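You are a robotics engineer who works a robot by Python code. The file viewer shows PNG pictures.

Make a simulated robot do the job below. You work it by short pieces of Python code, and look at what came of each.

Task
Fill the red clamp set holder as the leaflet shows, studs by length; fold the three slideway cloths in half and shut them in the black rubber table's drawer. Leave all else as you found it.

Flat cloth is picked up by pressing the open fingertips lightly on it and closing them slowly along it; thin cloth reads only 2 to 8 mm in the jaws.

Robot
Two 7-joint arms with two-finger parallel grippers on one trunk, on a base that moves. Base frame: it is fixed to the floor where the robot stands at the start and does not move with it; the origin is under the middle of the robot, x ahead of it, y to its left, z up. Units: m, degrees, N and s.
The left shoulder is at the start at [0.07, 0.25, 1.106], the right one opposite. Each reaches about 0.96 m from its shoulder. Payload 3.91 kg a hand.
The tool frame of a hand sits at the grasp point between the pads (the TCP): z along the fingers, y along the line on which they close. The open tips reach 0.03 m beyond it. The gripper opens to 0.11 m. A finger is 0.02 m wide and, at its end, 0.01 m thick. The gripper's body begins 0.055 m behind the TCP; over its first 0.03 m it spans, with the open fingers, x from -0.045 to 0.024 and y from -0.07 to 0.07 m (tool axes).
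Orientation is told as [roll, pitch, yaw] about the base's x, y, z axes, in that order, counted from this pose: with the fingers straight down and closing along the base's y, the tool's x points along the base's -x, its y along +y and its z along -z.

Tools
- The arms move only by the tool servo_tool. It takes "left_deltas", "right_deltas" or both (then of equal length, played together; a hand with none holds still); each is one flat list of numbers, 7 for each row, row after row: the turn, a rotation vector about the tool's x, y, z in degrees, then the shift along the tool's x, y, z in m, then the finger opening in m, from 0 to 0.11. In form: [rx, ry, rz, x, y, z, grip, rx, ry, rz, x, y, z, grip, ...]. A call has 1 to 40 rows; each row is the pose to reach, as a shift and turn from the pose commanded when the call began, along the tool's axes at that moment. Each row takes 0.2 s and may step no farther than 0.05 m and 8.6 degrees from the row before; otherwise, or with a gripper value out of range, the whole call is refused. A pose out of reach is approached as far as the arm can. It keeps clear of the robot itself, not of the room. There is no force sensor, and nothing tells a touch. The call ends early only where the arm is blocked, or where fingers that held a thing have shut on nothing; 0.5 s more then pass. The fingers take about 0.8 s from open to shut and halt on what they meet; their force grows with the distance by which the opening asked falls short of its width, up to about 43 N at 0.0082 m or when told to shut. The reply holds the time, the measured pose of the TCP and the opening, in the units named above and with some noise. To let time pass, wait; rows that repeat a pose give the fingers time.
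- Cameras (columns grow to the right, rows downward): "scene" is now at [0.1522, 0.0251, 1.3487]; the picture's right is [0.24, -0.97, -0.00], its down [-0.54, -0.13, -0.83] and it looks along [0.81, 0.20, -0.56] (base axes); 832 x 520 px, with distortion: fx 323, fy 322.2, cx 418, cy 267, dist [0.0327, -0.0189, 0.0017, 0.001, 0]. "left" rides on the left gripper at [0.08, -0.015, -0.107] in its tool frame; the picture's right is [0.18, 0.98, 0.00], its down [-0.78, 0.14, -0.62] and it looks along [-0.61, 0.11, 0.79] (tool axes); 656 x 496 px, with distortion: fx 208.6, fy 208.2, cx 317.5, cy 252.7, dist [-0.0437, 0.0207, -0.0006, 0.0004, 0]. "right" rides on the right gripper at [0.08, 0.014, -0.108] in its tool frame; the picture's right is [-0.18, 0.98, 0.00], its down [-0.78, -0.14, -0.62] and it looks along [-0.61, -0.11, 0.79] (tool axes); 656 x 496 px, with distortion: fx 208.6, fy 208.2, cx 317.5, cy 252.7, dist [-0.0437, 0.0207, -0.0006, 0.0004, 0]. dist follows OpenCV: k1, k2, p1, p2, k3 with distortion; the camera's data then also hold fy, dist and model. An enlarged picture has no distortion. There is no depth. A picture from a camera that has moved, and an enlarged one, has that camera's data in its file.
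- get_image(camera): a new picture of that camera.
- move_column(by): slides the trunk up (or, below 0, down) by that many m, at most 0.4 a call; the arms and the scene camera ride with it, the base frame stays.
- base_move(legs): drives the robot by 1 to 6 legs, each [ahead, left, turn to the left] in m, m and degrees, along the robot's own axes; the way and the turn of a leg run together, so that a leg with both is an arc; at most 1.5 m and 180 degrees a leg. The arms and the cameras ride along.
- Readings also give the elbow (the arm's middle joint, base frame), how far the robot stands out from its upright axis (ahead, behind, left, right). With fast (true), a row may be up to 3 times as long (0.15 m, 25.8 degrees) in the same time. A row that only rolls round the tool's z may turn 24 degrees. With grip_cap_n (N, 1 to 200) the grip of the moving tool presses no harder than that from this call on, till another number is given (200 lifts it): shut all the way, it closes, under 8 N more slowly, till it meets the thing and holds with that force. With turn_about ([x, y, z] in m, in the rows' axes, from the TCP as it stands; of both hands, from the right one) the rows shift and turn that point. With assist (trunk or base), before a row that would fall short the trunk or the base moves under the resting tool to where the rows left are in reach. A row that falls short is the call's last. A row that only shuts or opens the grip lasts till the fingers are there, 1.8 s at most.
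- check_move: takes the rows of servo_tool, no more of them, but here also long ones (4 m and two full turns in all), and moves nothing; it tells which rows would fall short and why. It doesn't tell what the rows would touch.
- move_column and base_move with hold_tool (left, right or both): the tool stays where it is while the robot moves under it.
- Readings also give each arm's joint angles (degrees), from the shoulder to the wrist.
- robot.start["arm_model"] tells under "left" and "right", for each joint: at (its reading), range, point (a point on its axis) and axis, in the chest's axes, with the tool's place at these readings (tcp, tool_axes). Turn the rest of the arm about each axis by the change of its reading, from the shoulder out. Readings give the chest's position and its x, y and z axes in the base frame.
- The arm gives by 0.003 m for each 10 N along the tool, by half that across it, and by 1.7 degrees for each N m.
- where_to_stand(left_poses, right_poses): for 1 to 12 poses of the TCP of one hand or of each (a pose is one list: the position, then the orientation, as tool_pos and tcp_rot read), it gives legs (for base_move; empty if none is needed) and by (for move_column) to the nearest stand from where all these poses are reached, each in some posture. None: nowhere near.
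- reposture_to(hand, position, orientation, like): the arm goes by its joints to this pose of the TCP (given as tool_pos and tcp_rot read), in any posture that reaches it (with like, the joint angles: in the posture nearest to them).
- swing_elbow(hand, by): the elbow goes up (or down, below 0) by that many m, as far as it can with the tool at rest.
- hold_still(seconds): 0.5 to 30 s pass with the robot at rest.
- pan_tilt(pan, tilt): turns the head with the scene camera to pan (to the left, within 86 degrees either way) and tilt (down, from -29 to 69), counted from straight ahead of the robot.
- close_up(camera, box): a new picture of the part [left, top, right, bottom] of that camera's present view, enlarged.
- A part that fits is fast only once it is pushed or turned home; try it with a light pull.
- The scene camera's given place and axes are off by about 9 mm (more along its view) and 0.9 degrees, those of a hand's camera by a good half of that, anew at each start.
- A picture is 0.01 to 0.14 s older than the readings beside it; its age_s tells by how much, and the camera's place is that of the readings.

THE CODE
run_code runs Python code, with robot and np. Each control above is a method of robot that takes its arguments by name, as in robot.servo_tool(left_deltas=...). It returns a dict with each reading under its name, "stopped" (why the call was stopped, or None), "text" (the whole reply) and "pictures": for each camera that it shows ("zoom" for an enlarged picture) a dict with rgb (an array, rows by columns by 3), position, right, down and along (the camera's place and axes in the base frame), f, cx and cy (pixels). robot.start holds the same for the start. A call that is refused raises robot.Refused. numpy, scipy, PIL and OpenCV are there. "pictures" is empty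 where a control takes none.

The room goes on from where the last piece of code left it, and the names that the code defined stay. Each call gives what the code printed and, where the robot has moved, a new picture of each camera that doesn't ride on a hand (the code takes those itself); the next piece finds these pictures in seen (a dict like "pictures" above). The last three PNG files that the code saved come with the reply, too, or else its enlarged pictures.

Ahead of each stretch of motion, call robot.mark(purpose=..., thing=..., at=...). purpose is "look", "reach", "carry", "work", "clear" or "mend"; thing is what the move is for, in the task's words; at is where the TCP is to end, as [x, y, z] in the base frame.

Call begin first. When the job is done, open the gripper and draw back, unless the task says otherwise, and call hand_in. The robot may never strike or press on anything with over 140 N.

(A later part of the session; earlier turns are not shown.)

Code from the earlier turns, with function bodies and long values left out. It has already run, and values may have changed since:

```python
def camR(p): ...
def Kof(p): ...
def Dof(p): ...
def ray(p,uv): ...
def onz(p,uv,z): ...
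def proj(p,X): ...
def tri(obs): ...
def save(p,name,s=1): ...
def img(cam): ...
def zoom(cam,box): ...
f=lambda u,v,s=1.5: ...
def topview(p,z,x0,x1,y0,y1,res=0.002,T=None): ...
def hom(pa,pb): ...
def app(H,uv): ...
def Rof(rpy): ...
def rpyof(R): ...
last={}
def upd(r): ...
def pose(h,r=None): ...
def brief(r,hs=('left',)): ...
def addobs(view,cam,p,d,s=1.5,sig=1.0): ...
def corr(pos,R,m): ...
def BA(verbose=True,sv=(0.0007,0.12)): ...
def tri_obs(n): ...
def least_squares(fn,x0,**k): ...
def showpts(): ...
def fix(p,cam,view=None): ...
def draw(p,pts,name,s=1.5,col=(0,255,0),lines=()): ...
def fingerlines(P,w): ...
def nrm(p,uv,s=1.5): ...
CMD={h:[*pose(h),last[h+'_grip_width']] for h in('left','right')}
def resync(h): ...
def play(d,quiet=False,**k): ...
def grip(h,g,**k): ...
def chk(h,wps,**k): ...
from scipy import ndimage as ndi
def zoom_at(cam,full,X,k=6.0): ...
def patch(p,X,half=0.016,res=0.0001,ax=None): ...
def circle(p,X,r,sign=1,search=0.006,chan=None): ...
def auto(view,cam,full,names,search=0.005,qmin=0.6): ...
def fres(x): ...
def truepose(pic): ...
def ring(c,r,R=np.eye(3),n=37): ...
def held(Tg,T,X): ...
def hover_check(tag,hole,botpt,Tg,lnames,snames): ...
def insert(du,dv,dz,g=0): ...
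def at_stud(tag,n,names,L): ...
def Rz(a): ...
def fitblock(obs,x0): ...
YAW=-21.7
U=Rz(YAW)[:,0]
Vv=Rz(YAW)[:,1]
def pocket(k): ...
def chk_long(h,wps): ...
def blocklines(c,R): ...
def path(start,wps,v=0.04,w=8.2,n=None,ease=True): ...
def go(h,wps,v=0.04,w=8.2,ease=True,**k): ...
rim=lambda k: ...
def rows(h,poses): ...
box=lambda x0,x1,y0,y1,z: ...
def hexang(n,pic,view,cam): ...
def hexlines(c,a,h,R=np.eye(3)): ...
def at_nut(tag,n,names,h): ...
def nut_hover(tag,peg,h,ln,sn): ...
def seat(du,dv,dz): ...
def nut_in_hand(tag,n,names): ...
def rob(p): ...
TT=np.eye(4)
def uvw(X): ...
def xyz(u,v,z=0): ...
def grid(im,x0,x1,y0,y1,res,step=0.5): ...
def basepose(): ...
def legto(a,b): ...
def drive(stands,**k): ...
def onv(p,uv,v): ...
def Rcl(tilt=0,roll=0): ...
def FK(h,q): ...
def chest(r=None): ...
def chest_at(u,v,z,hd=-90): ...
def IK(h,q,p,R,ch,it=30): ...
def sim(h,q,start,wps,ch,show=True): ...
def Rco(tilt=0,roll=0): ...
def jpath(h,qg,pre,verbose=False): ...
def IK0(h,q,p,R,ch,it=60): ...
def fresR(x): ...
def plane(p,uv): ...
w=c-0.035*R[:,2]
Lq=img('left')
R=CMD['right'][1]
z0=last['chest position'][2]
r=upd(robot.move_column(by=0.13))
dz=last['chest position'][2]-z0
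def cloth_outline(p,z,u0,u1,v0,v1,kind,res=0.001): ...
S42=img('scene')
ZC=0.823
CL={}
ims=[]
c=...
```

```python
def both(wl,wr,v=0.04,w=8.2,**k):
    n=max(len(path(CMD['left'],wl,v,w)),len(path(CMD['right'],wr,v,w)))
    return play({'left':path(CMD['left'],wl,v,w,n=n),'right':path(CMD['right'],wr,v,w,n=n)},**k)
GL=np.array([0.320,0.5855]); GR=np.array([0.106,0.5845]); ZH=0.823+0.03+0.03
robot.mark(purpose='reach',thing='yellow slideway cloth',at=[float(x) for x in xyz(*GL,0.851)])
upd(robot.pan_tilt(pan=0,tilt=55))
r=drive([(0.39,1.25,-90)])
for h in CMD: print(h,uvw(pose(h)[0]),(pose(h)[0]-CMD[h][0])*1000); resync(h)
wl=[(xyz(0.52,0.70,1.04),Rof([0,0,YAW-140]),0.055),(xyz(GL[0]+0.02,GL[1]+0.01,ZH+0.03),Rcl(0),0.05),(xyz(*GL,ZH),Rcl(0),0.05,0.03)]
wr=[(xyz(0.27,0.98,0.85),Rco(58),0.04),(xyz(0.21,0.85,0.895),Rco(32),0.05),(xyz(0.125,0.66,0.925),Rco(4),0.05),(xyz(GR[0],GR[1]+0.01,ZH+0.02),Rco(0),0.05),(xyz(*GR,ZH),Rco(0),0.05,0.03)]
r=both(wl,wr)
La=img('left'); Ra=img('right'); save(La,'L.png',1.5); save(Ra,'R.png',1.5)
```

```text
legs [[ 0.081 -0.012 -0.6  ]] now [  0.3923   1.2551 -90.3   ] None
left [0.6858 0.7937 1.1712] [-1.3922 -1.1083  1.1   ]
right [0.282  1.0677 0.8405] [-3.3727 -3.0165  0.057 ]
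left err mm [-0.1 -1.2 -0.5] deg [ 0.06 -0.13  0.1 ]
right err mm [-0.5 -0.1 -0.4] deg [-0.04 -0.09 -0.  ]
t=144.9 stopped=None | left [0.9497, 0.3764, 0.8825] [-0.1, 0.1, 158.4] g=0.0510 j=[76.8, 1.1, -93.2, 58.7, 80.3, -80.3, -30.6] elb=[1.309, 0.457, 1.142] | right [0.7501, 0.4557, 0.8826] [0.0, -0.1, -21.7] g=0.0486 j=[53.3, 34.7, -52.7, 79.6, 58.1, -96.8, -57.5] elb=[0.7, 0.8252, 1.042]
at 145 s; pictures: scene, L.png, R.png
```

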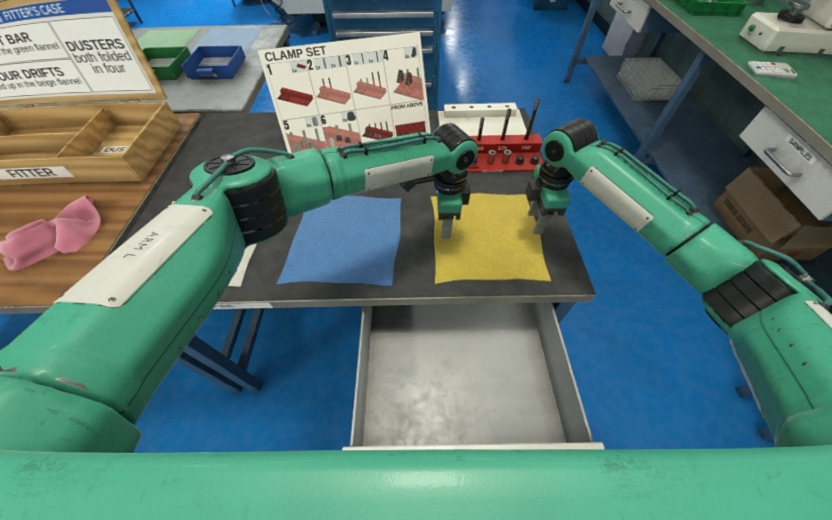

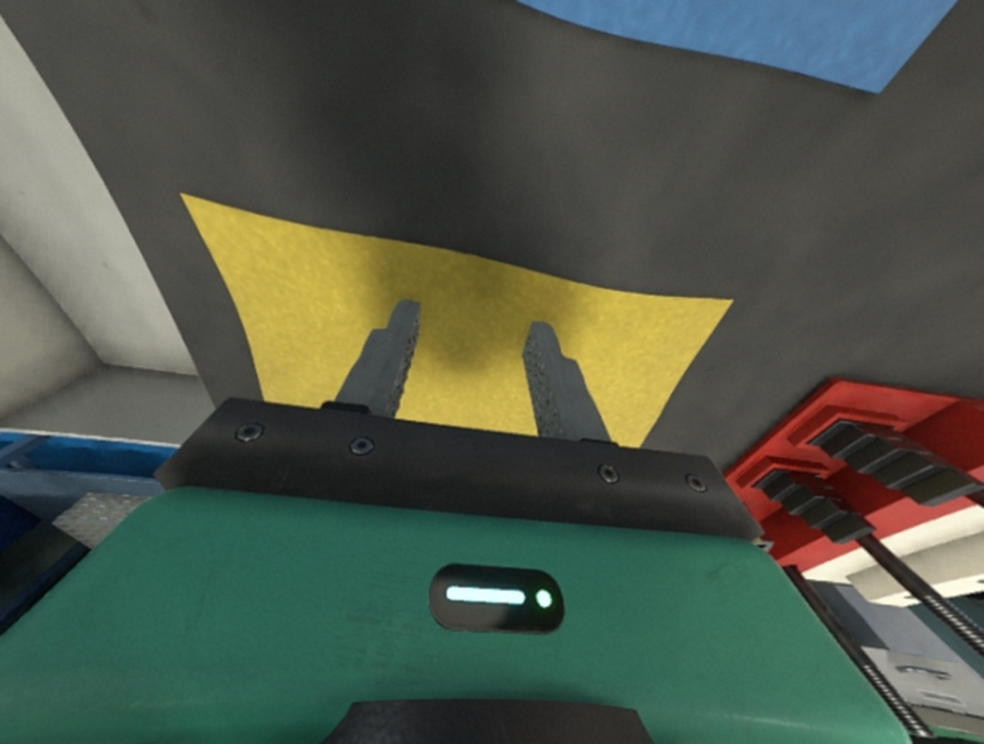

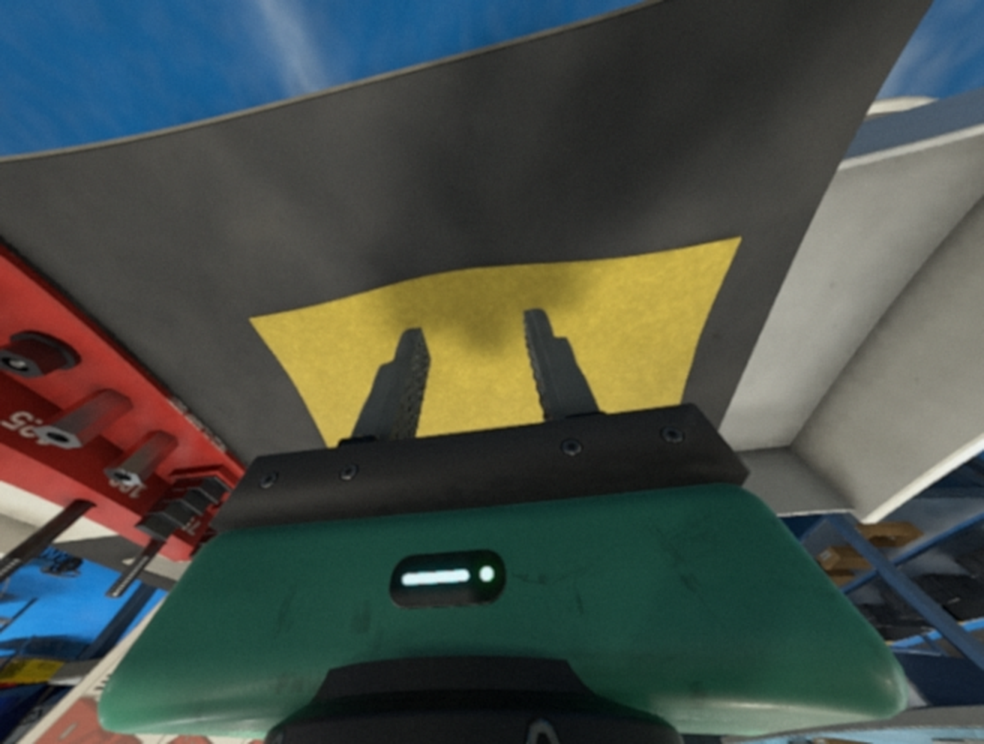

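```python
def cmask(rgb,kind):
    I=ndi.gaussian_filter(rgb.astype(float),(0.8,0.8,0)); r_,g_,b_=I[...,0],I[...,1],I[...,2]
    return {'y':(r_-b_>45)&(g_-b_>38),'b':(b_-r_>28)&(r_>45)&(g_>70),'w':(I.min(-1)>125)}[kind]
def corner(cam,full,uvz,dirn,kind):
    X=xyz(*uvz); z=zoom_at(cam,full,X); q=fix(z,cam); res=0.0003
    im=topview(q,uvz[2],uvz[0]-0.025,uvz[0]+0.025,uvz[1]-0.025,uvz[1]+0.025,res,TT); m=cmask(im,kind)
    lab,n=ndi.label(m); m=lab==np.argmax(np.bincount(lab.ravel())[1:])+1
    ii,jj=np.nonzero(m); P=np.c_[uvz[0]+0.025-ii*res,uvz[1]+0.025-jj*res]; c=P[np.argmax(P@np.array(dirn))]
    return c,(q,tuple(proj(q,xyz(*c,uvz[2]))[0]))
def survey(k,cs):
    Lh=img('left'); Rh=img('right'); Sh=img('scene'); out={}
    for h,full,idx,su in(('left',Lh,(1,2),1),('right',Rh,(0,3),-1)):
        pts=[]
        for i,sv in zip(idx,(-1,1)):
            c,ob=corner(h,full,np.r_[cs[i],ZC],(su,sv),k); pts.append(c); s=''
            if sv==1:
                try:
                    c2,ob2=corner('scene',Sh,np.r_[cs[i],ZC],(su,sv),k); X,e_=tri([ob,ob2]); s='scene %s tri %s %s'%(c2,uvw(X),e_)
                except Exception as ex: s=str(ex)
            print(h,c,s)
        pts=np.array(pts); out[h]=pts; print('  mid',pts.mean(0),'length',np.linalg.norm(pts[1]-pts[0]),'tcp',uvw(pose(h)[0]))
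    return out
ED=survey('y',CL['y'][2])
```

```text
left [0.3489 0.4435] 
left [0.3505 0.7254] scene [0.3487 0.729 ] tri [0.3492 0.7275 0.8204] [0.0006, 0.0006]
  mid [0.3497 0.5845] length 0.2819045405806725 tcp [0.3203 0.5843 0.8825]
right [0.0862 0.4506] 
right [0.0887 0.7243] scene [0.0875 0.7264] tri [0.0881 0.7255 0.8223] [0.0011, 0.0011]
  mid [0.0875 0.5875] length 0.27371141737238514 tcp [0.1056 0.5842 0.8826]
at 145 s; pictures: 471_zoom.png, 472_zoom.png, 473_zoom.png
```

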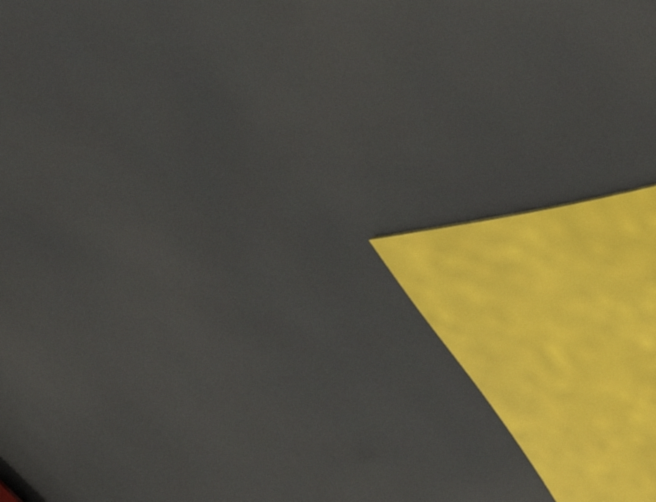

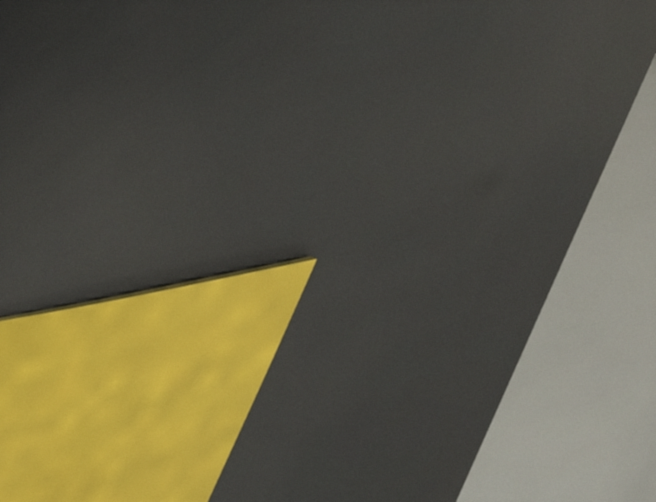

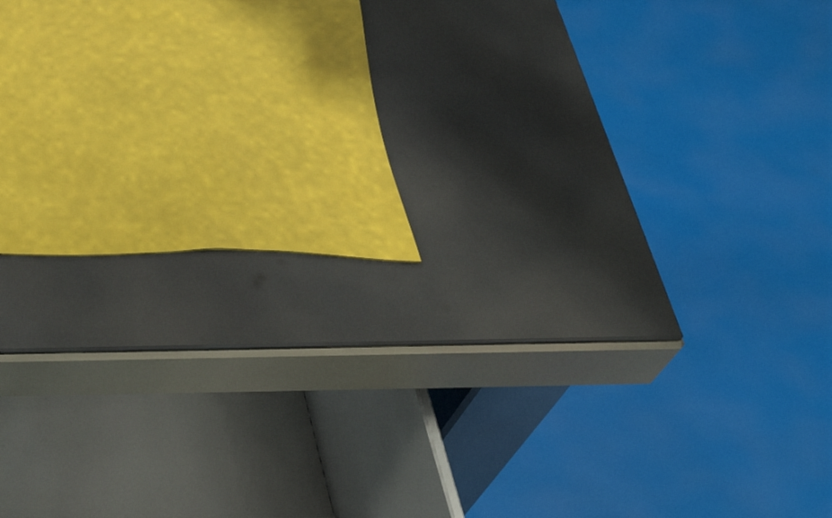

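```python
GL=np.array([0.321,0.5855]); GR=np.array([0.107,0.5872])
def tops(): print({h:uvw(pose(h)[0]).round(4).tolist() for h in CMD})
r=both([(xyz(*GL,0.858),None,0.05,0.012),(xyz(*GL,0.8505),None,0.05,0.004)],[(xyz(*GR,0.858),None,0.05,0.012),(xyz(*GR,0.8495),None,0.05,0.004)])
tops()
def handpics(name='H.png'):
    a=zoom('left',[235,160,405,288]); b=zoom('right',[235,160,405,288]); save(np.hstack([a['rgb'],b['rgb']]),name)
handpics()
```

```text
left err mm [-0.3 -1.7  3.8] deg [-0.26 -0.11  0.2 ]
right err mm [0.3 0.1 0.1] deg [-0.13 -0.06 -0.  ]
t=146.7 stopped=None | left [0.9505, 0.3755, 0.8543] [0.2, 0.2, 158.5] g=0.0486 j=[74.5, 0.3, -93.7, 56.2, 78.6, -78.2, -31.7] elb=[1.3051, 0.463, 1.1261] | right [0.7528, 0.458, 0.8496] [-0.1, -0.1, -21.7] g=0.0486 j=[51.1, 33.9, -53.5, 77.8, 56.6, -93.5, -58.2] elb=[0.7069, 0.8289, 1.029]
{'left': [0.3214, 0.5838, 0.8543], 'right': [0.1072, 0.5873, 0.8496]}
at 147 s; pictures: scene, H.png
```

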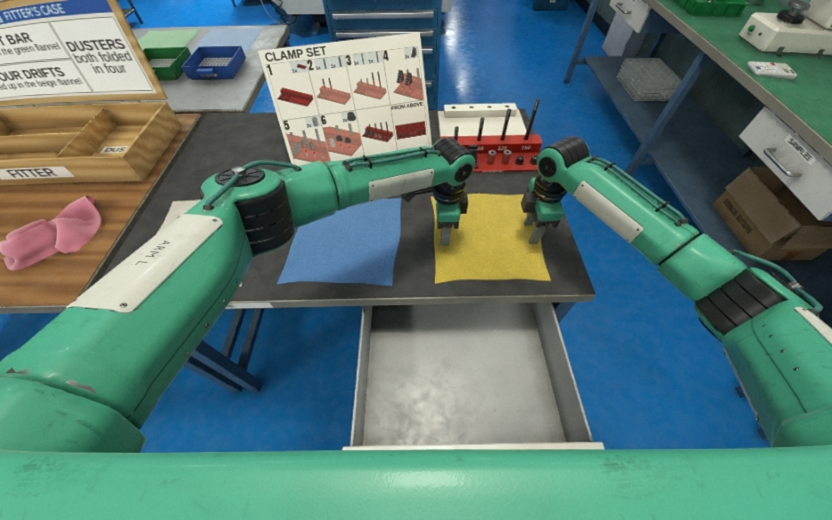

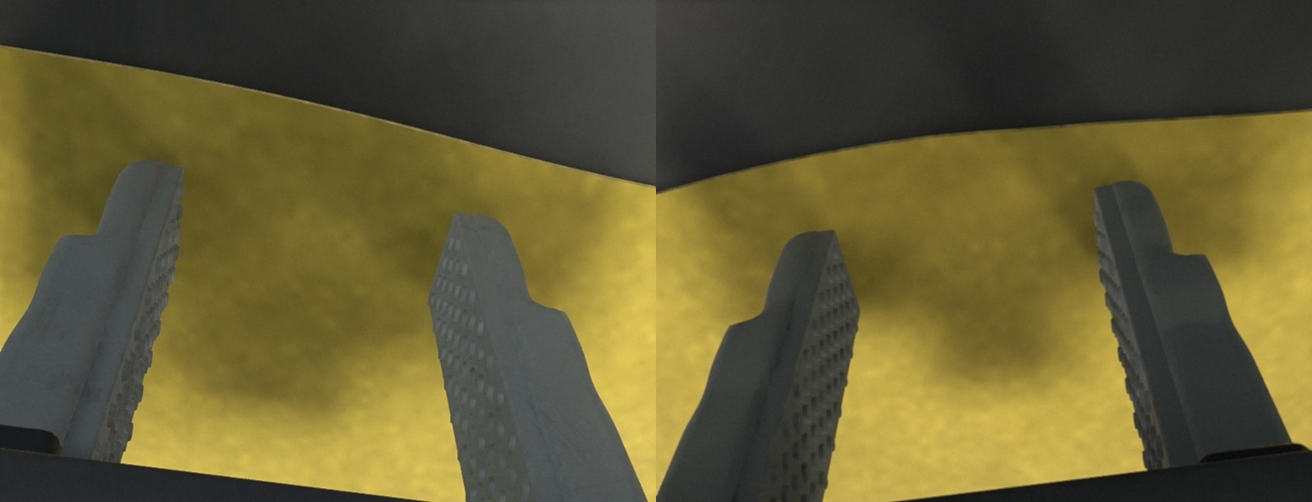

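```python
r=play({'left':[(xyz(*GL,0.8527),CMD['left'][1],0.05)],'right':[(xyz(*GR,0.8473),CMD['right'][1],0.05)]})
tops()
```

```text
left err mm [-0.3 -1.7  1.8] deg [-0.26 -0.11  0.2 ]
right err mm [-0.1  0.1  1.3] deg [-0.13 -0.06 -0.  ]
t=147.1 stopped=None | left [0.9505, 0.3755, 0.8545] [0.2, 0.2, 158.5] g=0.0483 j=[74.5, 0.3, -93.7, 56.3, 78.6, -78.3, -31.7] elb=[1.3051, 0.463, 1.1261] | right [0.7524, 0.458, 0.8486] [-0.1, -0.1, -21.7] g=0.0486 j=[51.0, 34.0, -53.5, 77.7, 56.6, -93.4, -58.2] elb=[0.7069, 0.8289, 1.029]
{'left': [0.3214, 0.5838, 0.8545], 'right': [0.1068, 0.5872, 0.8486]}
at 147 s; pictures: scene
```

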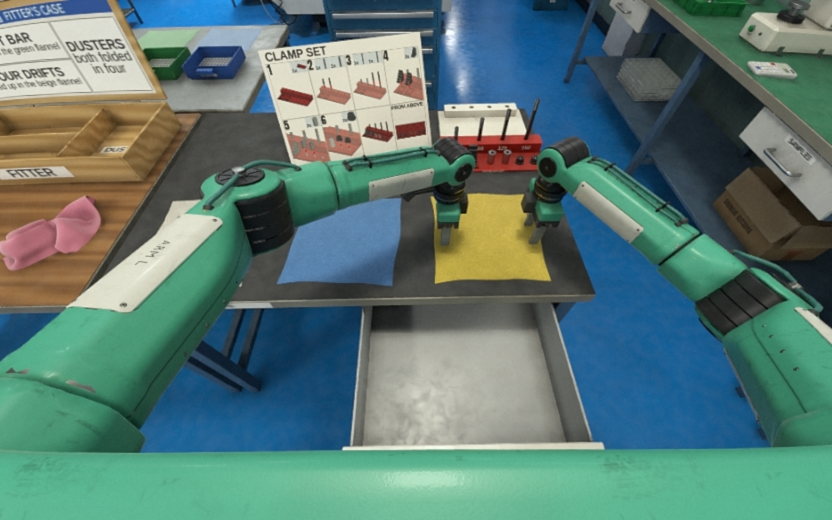

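```python
def pinch():
    gs=[0.044,0.039,0.034,0.029,0.024,0.019,0.014,0.0,0.0]
    return play({h:[(CMD[h][0],CMD[h][1],g_) for g_ in gs] for h in CMD})
robot.mark(purpose='work',thing='yellow slideway cloth',at=[float(x) for x in CMD['left'][0]])
r=pinch(); tops(); handpics()
G=zoom('scene',[400,170,600,295]); save(G,'G.png',1.5)
```

```text
left err mm [-0.5 -1.   1.5] deg [-0.17 -0.15  0.3 ]
right err mm [-0.  -0.6  2.1] deg [-0.39 -0.17 -0.2 ]
t=150.9 stopped=None | left [0.9503, 0.3762, 0.8542] [0.1, 0.2, 158.6] g=0.0021 j=[74.4, 0.3, -93.6, 56.2, 78.5, -78.4, -31.6] elb=[1.305, 0.4629, 1.1251] | right [0.7525, 0.4573, 0.8494] [-0.3, -0.3, -21.9] g=0.0024 j=[51.0, 34.0, -53.4, 77.7, 56.6, -93.2, -58.1] elb=[0.7069, 0.8289, 1.029]
{'left': [0.321, 0.5844, 0.8542], 'right': [0.1072, 0.5866, 0.8494]}
at 151 s; pictures: scene, H.png, G.png
```

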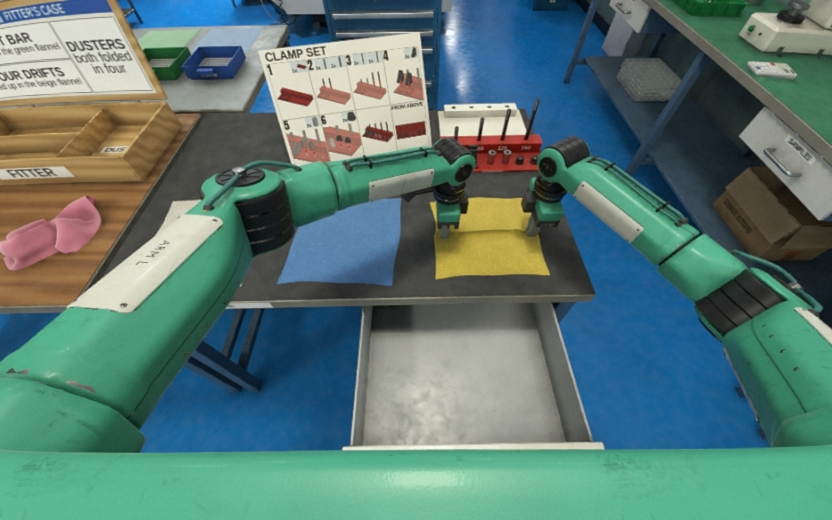

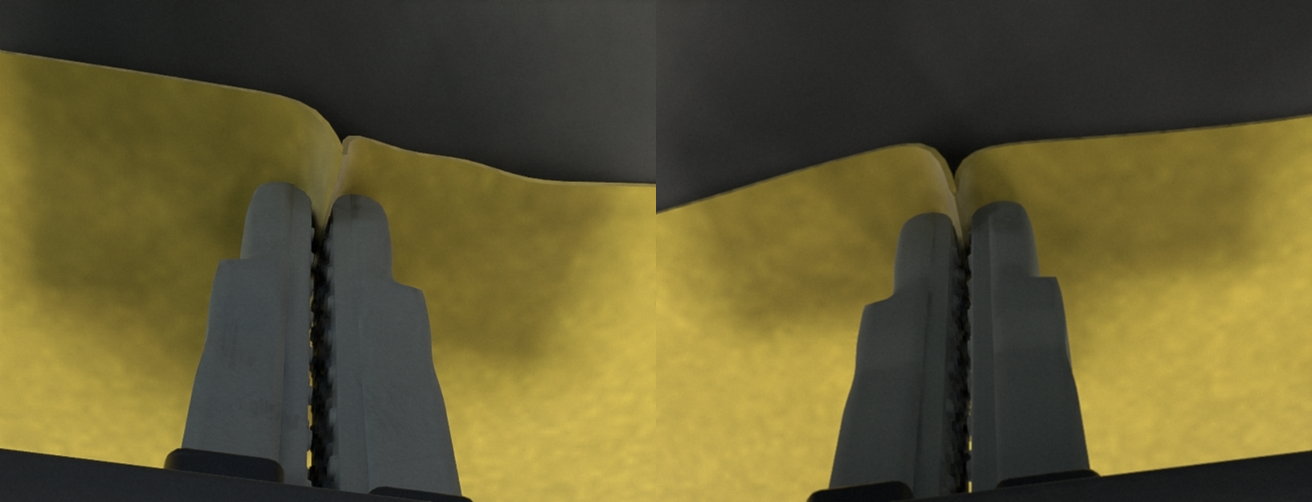

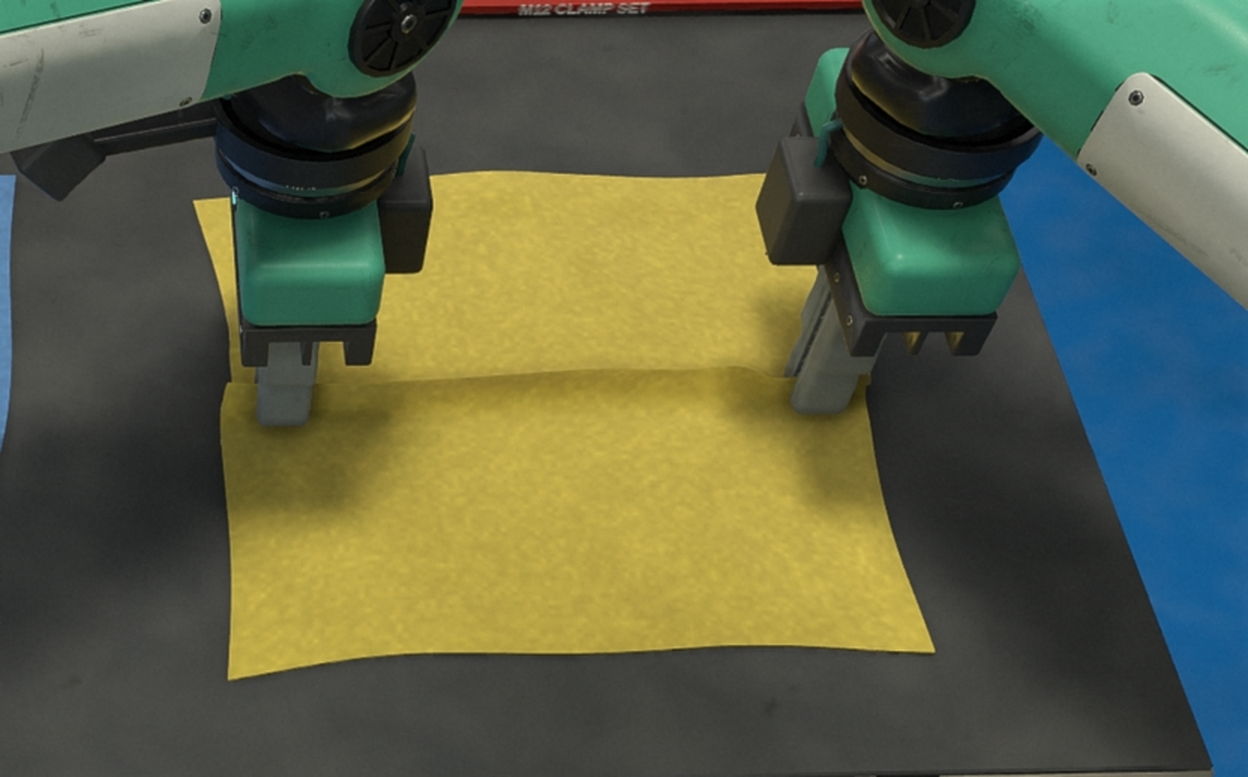

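```python
cs=CL['y'][2].copy(); cs[:2,1]+=0.018; cs[2:,1]-=0.018
ED=survey('y',cs)
DZ_R=-0.0055
robot.mark(purpose='work',thing='yellow slideway cloth',at=[float(x) for x in xyz(*GL,1.005)])
r=both([(xyz(*GL,0.88),None,0,0.012),(xyz(*GL,1.005),None,0,0.025)],[(xyz(*GR,0.88+DZ_R),None,0,0.012),(xyz(*GR,1.005+DZ_R),None,0,0.025)])
La=img('left'); Ra=img('right'); save(np.hstack([La['rgb'],Ra['rgb']]),'H.png')
G=zoom('scene',[400,130,620,300]); save(G,'G.png',1.5)
```

```text
left [0.3525 0.466 ] 
left [0.3487 0.7146] scene [0.3466 0.7185] tri [0.3471 0.717  0.8203] [0.0007, 0.0007]
  mid [0.3506 0.5903] length 0.24862904094252544 tcp [0.321  0.5844 0.8542]
right [0.0895 0.4647] 
right [0.0866 0.7084] scene [0.0854 0.7108] tri [0.086  0.7097 0.8222] [0.0011, 0.0011]
  mid [0.0881 0.5866] length 0.2437172542106939 tcp [0.1072 0.5866 0.8494]
left err mm [-0.4 -1.  -0.4] deg [-0.17 -0.15  0.2 ]
right err mm [-0.3 -0.  -0.3] deg [-0.17 -0.15 -0.1 ]
t=153.2 stopped=None | left [0.9504, 0.3762, 1.0046] [0.1, 0.2, 158.5] g=0.0021 j=[86.1, 3.3, -89.4, 64.7, 86.0, -88.6, -27.8] elb=[1.319, 0.4421, 1.208] | right [0.7522, 0.4579, 0.9992] [-0.1, -0.2, -21.8] g=0.0024 j=[64.0, 37.9, -55.1, 85.0, 67.4, -104.9, -52.6] elb=[0.676, 0.814, 1.1031]
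at 154 s; pictures: scene, H.png, G.png
```

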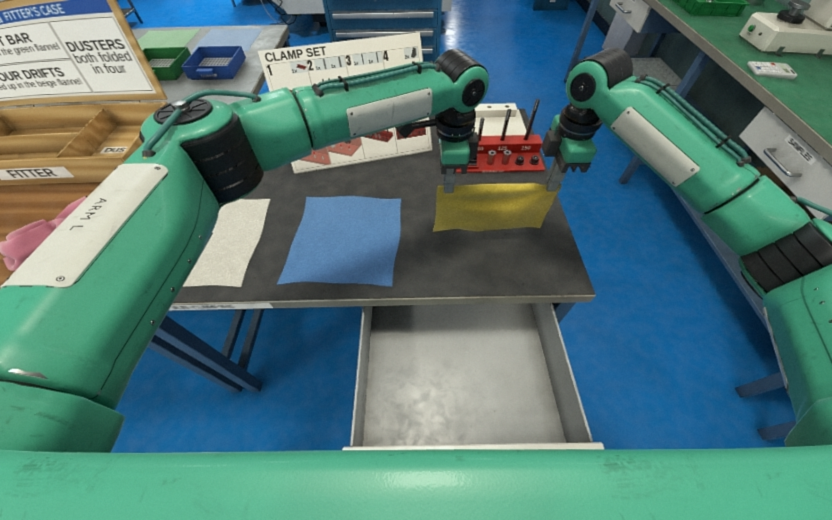

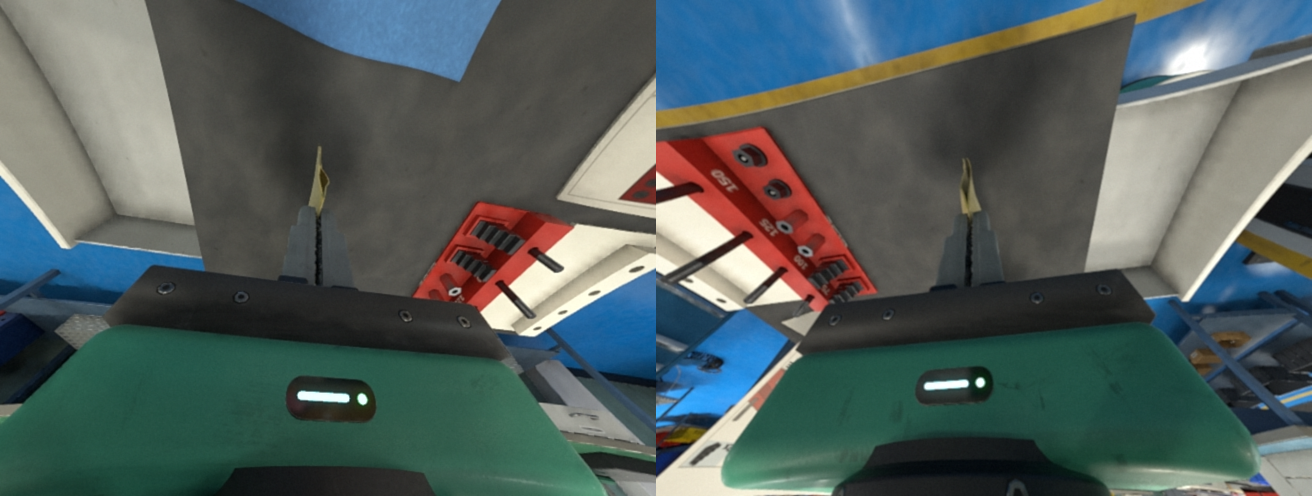

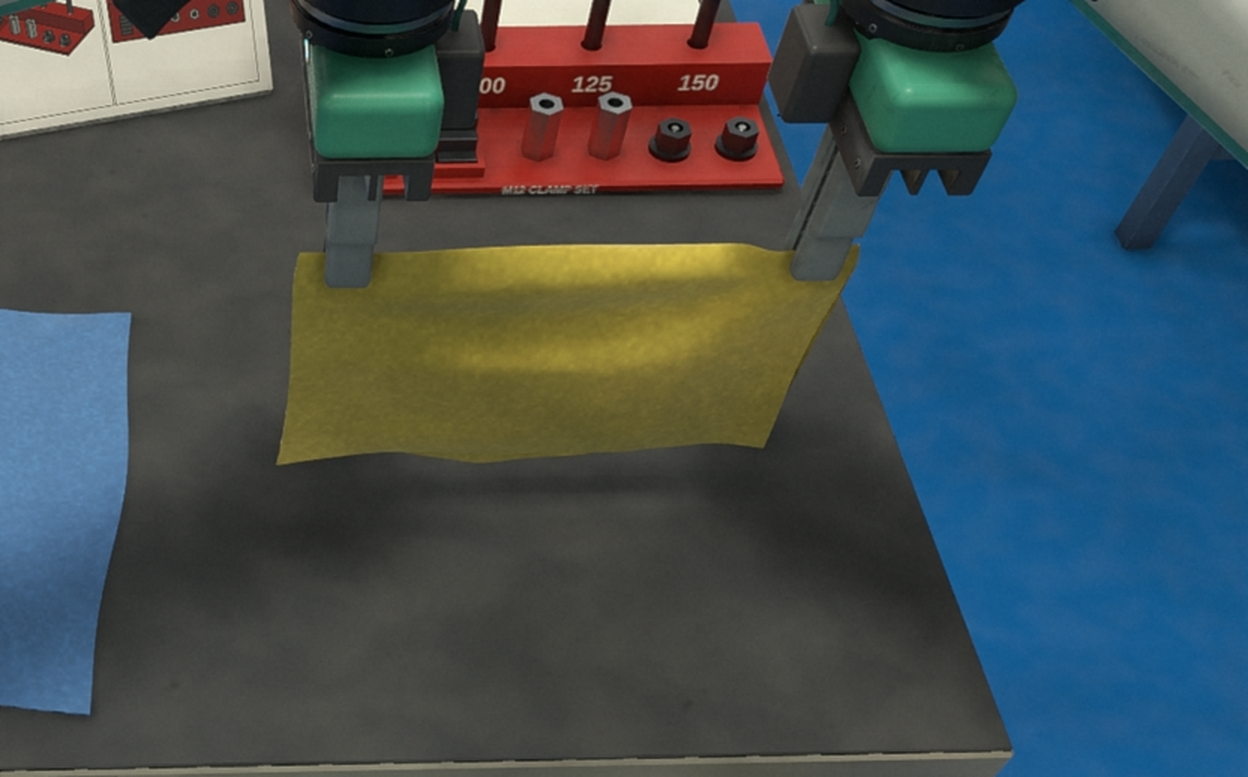

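```python
Sx=img('scene'); D_=zoom('scene',[330,285,620,465]); save(D_,'D.png',1.5)
Lz=zoom('left',[20,120,240,286]); Rz_=zoom('right',[420,150,640,316]); save(np.hstack([Lz['rgb'],Rz_['rgb']]),'H.png')
def lay_wps(h,u,zs,v_touch=0.795,v_end=0.93,tilt=20,L=0.125,clear=0.012):
    Rf=Rcl if h=='left' else Rco; dz=0.002 if h=='left' else 0.002+DZ_R
    def tp(v,z,t): R=Rf(t); return (xyz(u,v,z+dz)-0.03*R[:,2],R,0)
    return [tp(v_touch-0.008,zs+L+0.10,0)+(0.03,),tp(v_touch,zs+L+0.012,4)+(0.025,),tp(v_touch+0.028,zs+L-0.018,8)+(0.018,),tp(v_touch+0.085,zs+L-0.07,15)+(0.018,),tp(v_end,zs+clear,tilt)+(0.018,)]
for h,u in(('left',0.402),('right',0.188)):
    chk(h,[(xyz(u,0.76,1.0),None,0)]+lay_wps(h,u,0.658))
```

```text
every row is in reach
every row is in reach
at 155 s; pictures: scene, D.png, H.png
```

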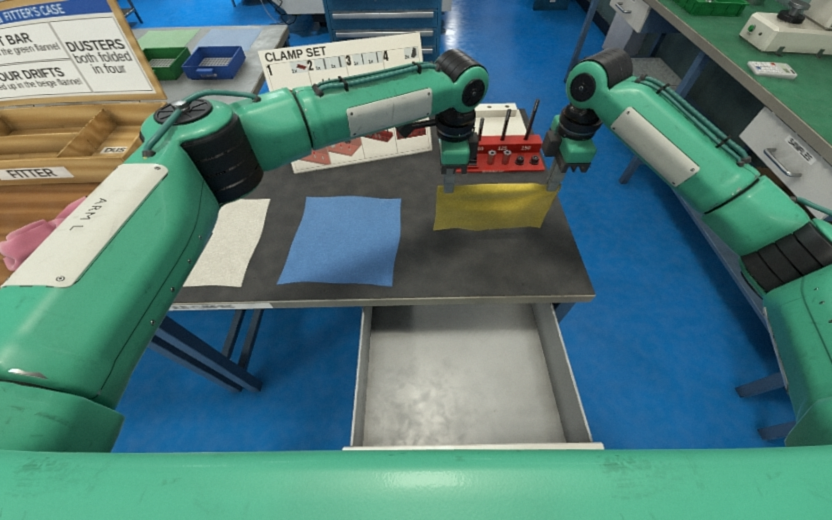

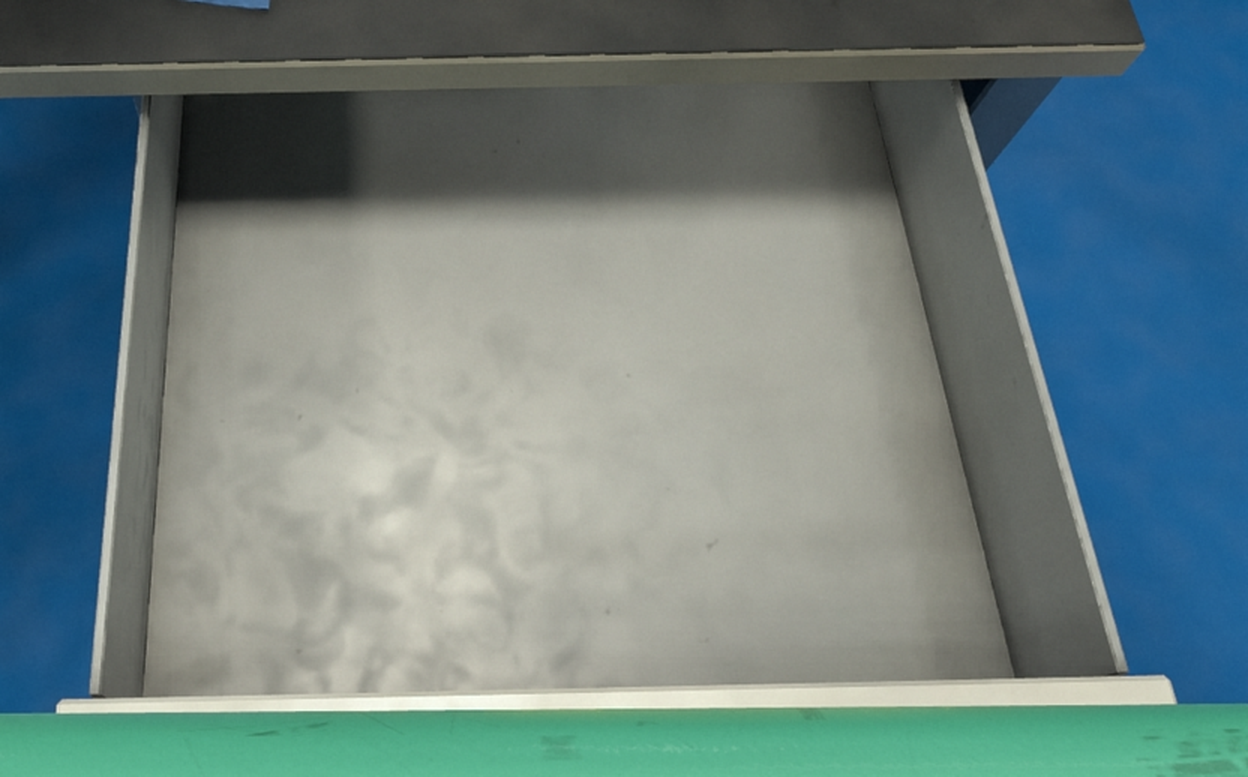

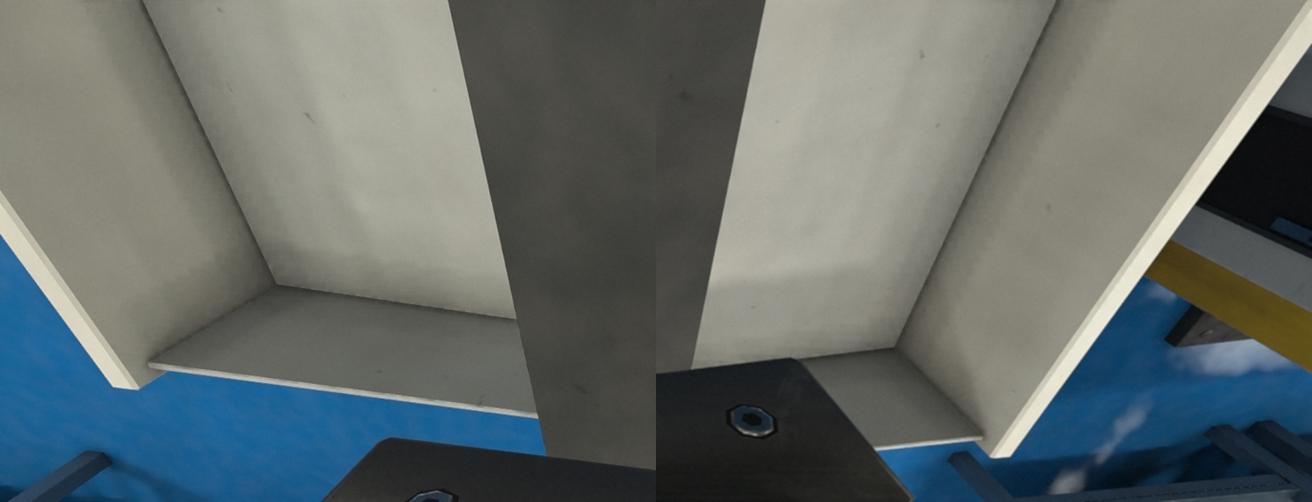

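```python
d_=fix(D_,'scene'); lz=fix(Lz,'left'); rz_=fix(Rz_,'right')
for p,q in[((712,545),(310,117)),((628,375),(435,90)),((607,611),(220,10)),((706,640),(230,89))]:
    X,e_=tri([(d_,f(*p)),(lz,q)]); print(uvw(X),e_)
print('corner L',onv(lz,(275,285),1.043),'wall top',onv(lz,(149,364),1.043),'panel top',onv(lz,(139,389),1.043))
print('corner R',onv(rz_,(896-656,347),1.043),'wall top',onv(rz_,(983-656,438),1.043),'panel top',onv(rz_,(990-656,456),1.043))
print('panel inner top',[uvw(onz(d_,f(*p),0.781)) for p in[(62,699),(1166,675)]],'table edge',[uvw(onz(d_,f(*p),0.82)) for p in[(100,67),(1143,46)]])
```

```text
[0.2179 0.9636 0.6542] [0.0006, 0.0006]
[0.2515 0.8745 0.6549] [0.0004, 0.0004]
[0.276  0.9942 0.6548] [0.0003, 0.0003]
[0.2278 1.0084 0.6553] [0.0006, 0.0006]
corner L [0.0734 1.043  0.652 ] wall top [0.0716 1.043  0.7627] panel top [0.0605 1.043  0.7763]
corner R [0.513  1.043  0.6575] wall top [0.5177 1.043  0.7668] panel top [0.5263 1.043  0.7788]
panel inner top [array([0.5242, 1.0433, 0.781 ]), array([0.0625, 1.0414, 0.781 ])] table edge [array([0.5296, 0.765 , 0.82  ]), array([-0.0017,  0.762 ,  0.82  ])]
at 155 s; pictures: none, as the robot has not moved
```

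```python
uL,uR=0.402,0.402-(GL[0]-GR[0])
wl=[(xyz(uL-0.01,0.74,1.0),None,0),(xyz(uL,0.783,0.975),None,0,0.03)]+lay_wps('left',uL,0.655)
wr=[(xyz(uR-0.01,0.74,1.0+DZ_R),None,0),(xyz(uR,0.783,0.975+DZ_R),None,0,0.03)]+lay_wps('right',uR,0.655)
robot.mark(purpose='carry',thing='yellow slideway cloth',at=[float(x) for x in wl[-1][0]])
r=both(wl,wr,v=0.035); tops()
La=img('left'); Ra=img('right'); save(np.hstack([La['rgb'],Ra['rgb']]),'H.png')
D_=zoom('scene',[330,285,620,465]); save(D_,'D.png',1.5)
```

```text
left err mm [ 0.3 -1.7 -0.4] deg [ 0.11 -0.26  0.2 ]
right err mm [ 0.2 -0.1  0.7] deg [-0.06  0.13 -0.1 ]
t=159.9 stopped=None | left [1.1575, 0.6752, 0.6968] [19.8, 0.2, 158.5] g=0.0021 j=[53.0, 16.0, -118.8, 112.1, 21.9, -83.1, 27.5] elb=[1.4379, 0.4962, 0.9921] | right [0.9586, 0.7559, 0.6924] [-20.1, 0.1, -21.8] g=0.0024 j=[23.2, 50.2, -86.6, 122.4, 5.9, -72.5, -4.4] elb=[0.69, 1.0131, 0.9853]
{'left': [0.4029, 0.9388, 0.6968], 'right': [0.1883, 0.9402, 0.6924]}
at 160 s; pictures: scene, H.png, D.png
```

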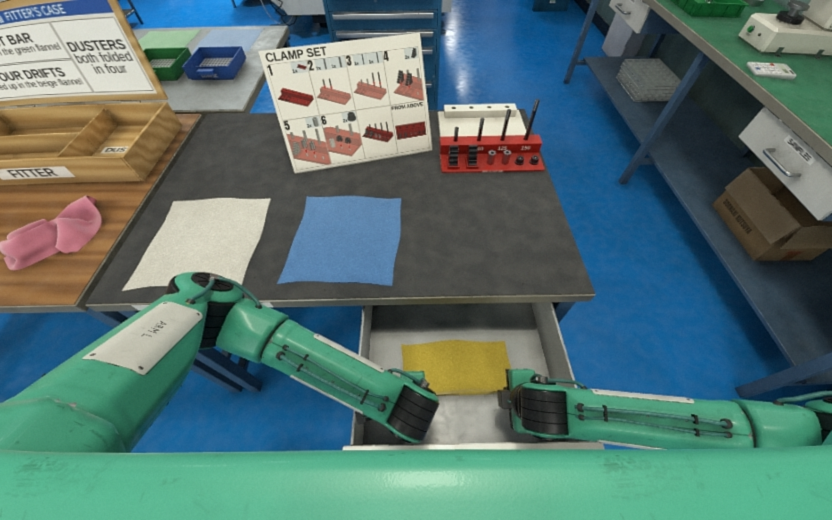

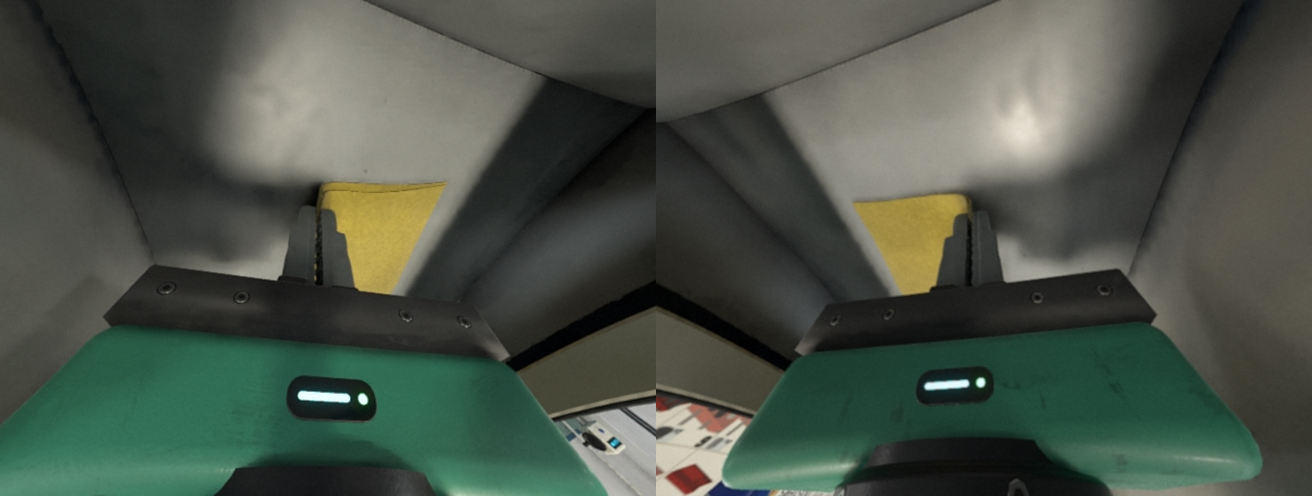

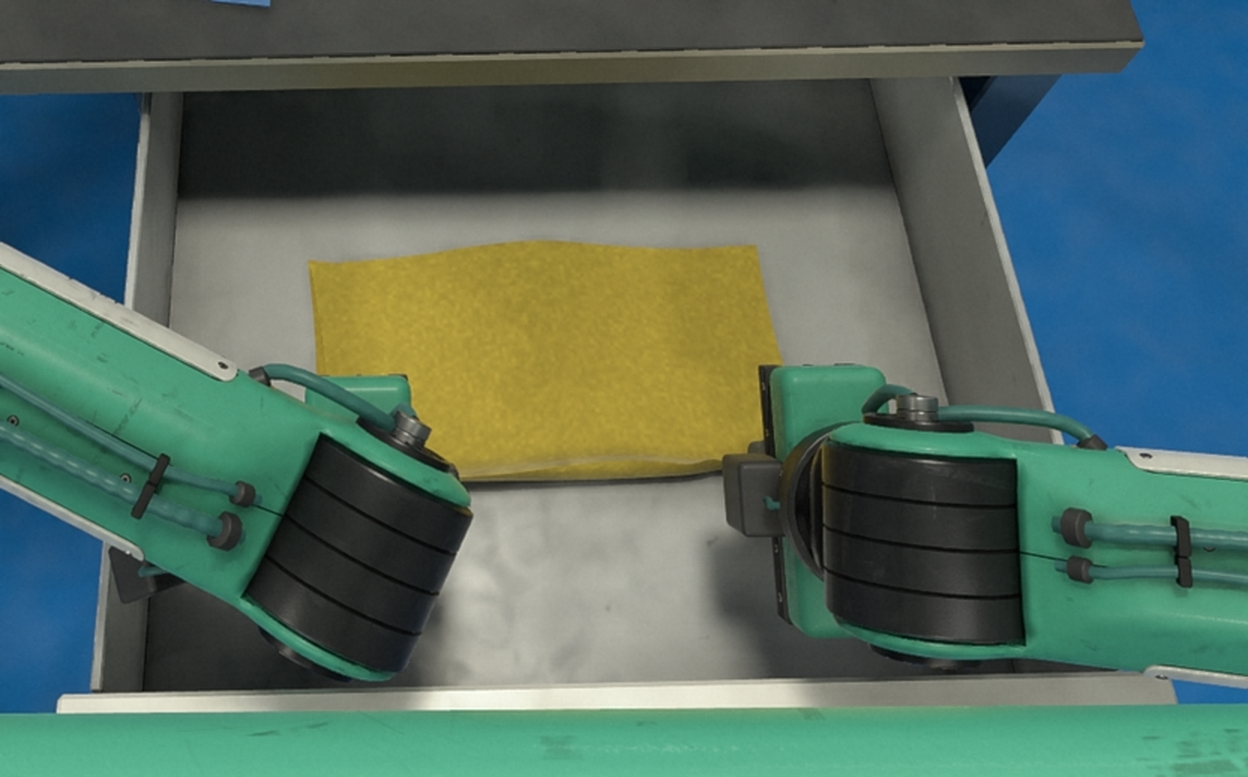

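```python
def release_up(zt=0.86):
    cl,cr=CMD['left'][0],CMD['right'][0]
    play({h:[(CMD[h][0],CMD[h][1],0.024)] for h in CMD},quiet=True)
    f_=lambda c,Rf,dz:[(c+0.005*Vv+[0,0,0.028],None,0.028,0.014),(np.r_[(c-0.012*Vv)[:2],0.79+dz],Rf(10),0.04,0.035),(np.r_[(c-0.06*Vv)[:2],zt+dz],Rf(0),0.05)]
    return both(f_(cl,Rcl,0),f_(cr,Rco,DZ_R))
robot.mark(purpose='clear',thing='yellow slideway cloth',at=[float(x) for x in xyz(uL,0.88,0.86)])
r=release_up()
La=zoom('left',[200,80,470,284]); Ra=zoom('right',[190,80,460,284]); save(np.hstack([La['rgb'],Ra['rgb']]),'H.png')
D_=zoom('scene',[370,310,560,428]); save(D_,'D.png',1.5)
```

```text
left err mm [-0.7 -1.2 -0.6] deg [-0.22 -0.02 -0.1 ]
right err mm [-0.1  0.   0.6] deg [-0.2  -0.24 -0.  ]
t=163.3 stopped=None | left [1.1343, 0.62, 0.8594] [0.2, 0.1, 158.2] g=0.0513 j=[68.6, 21.8, -99.9, 119.5, 63.4, -85.0, 11.1] elb=[1.455, 0.4391, 1.0921] | right [0.9361, 0.7003, 0.8551] [-0.1, -0.3, -21.7] g=0.0486 j=[43.7, 51.6, -73.6, 130.7, 55.2, -91.3, -16.0] elb=[0.6551, 0.9429, 1.0471]
at 163 s; pictures: scene, H.png, D.png
```

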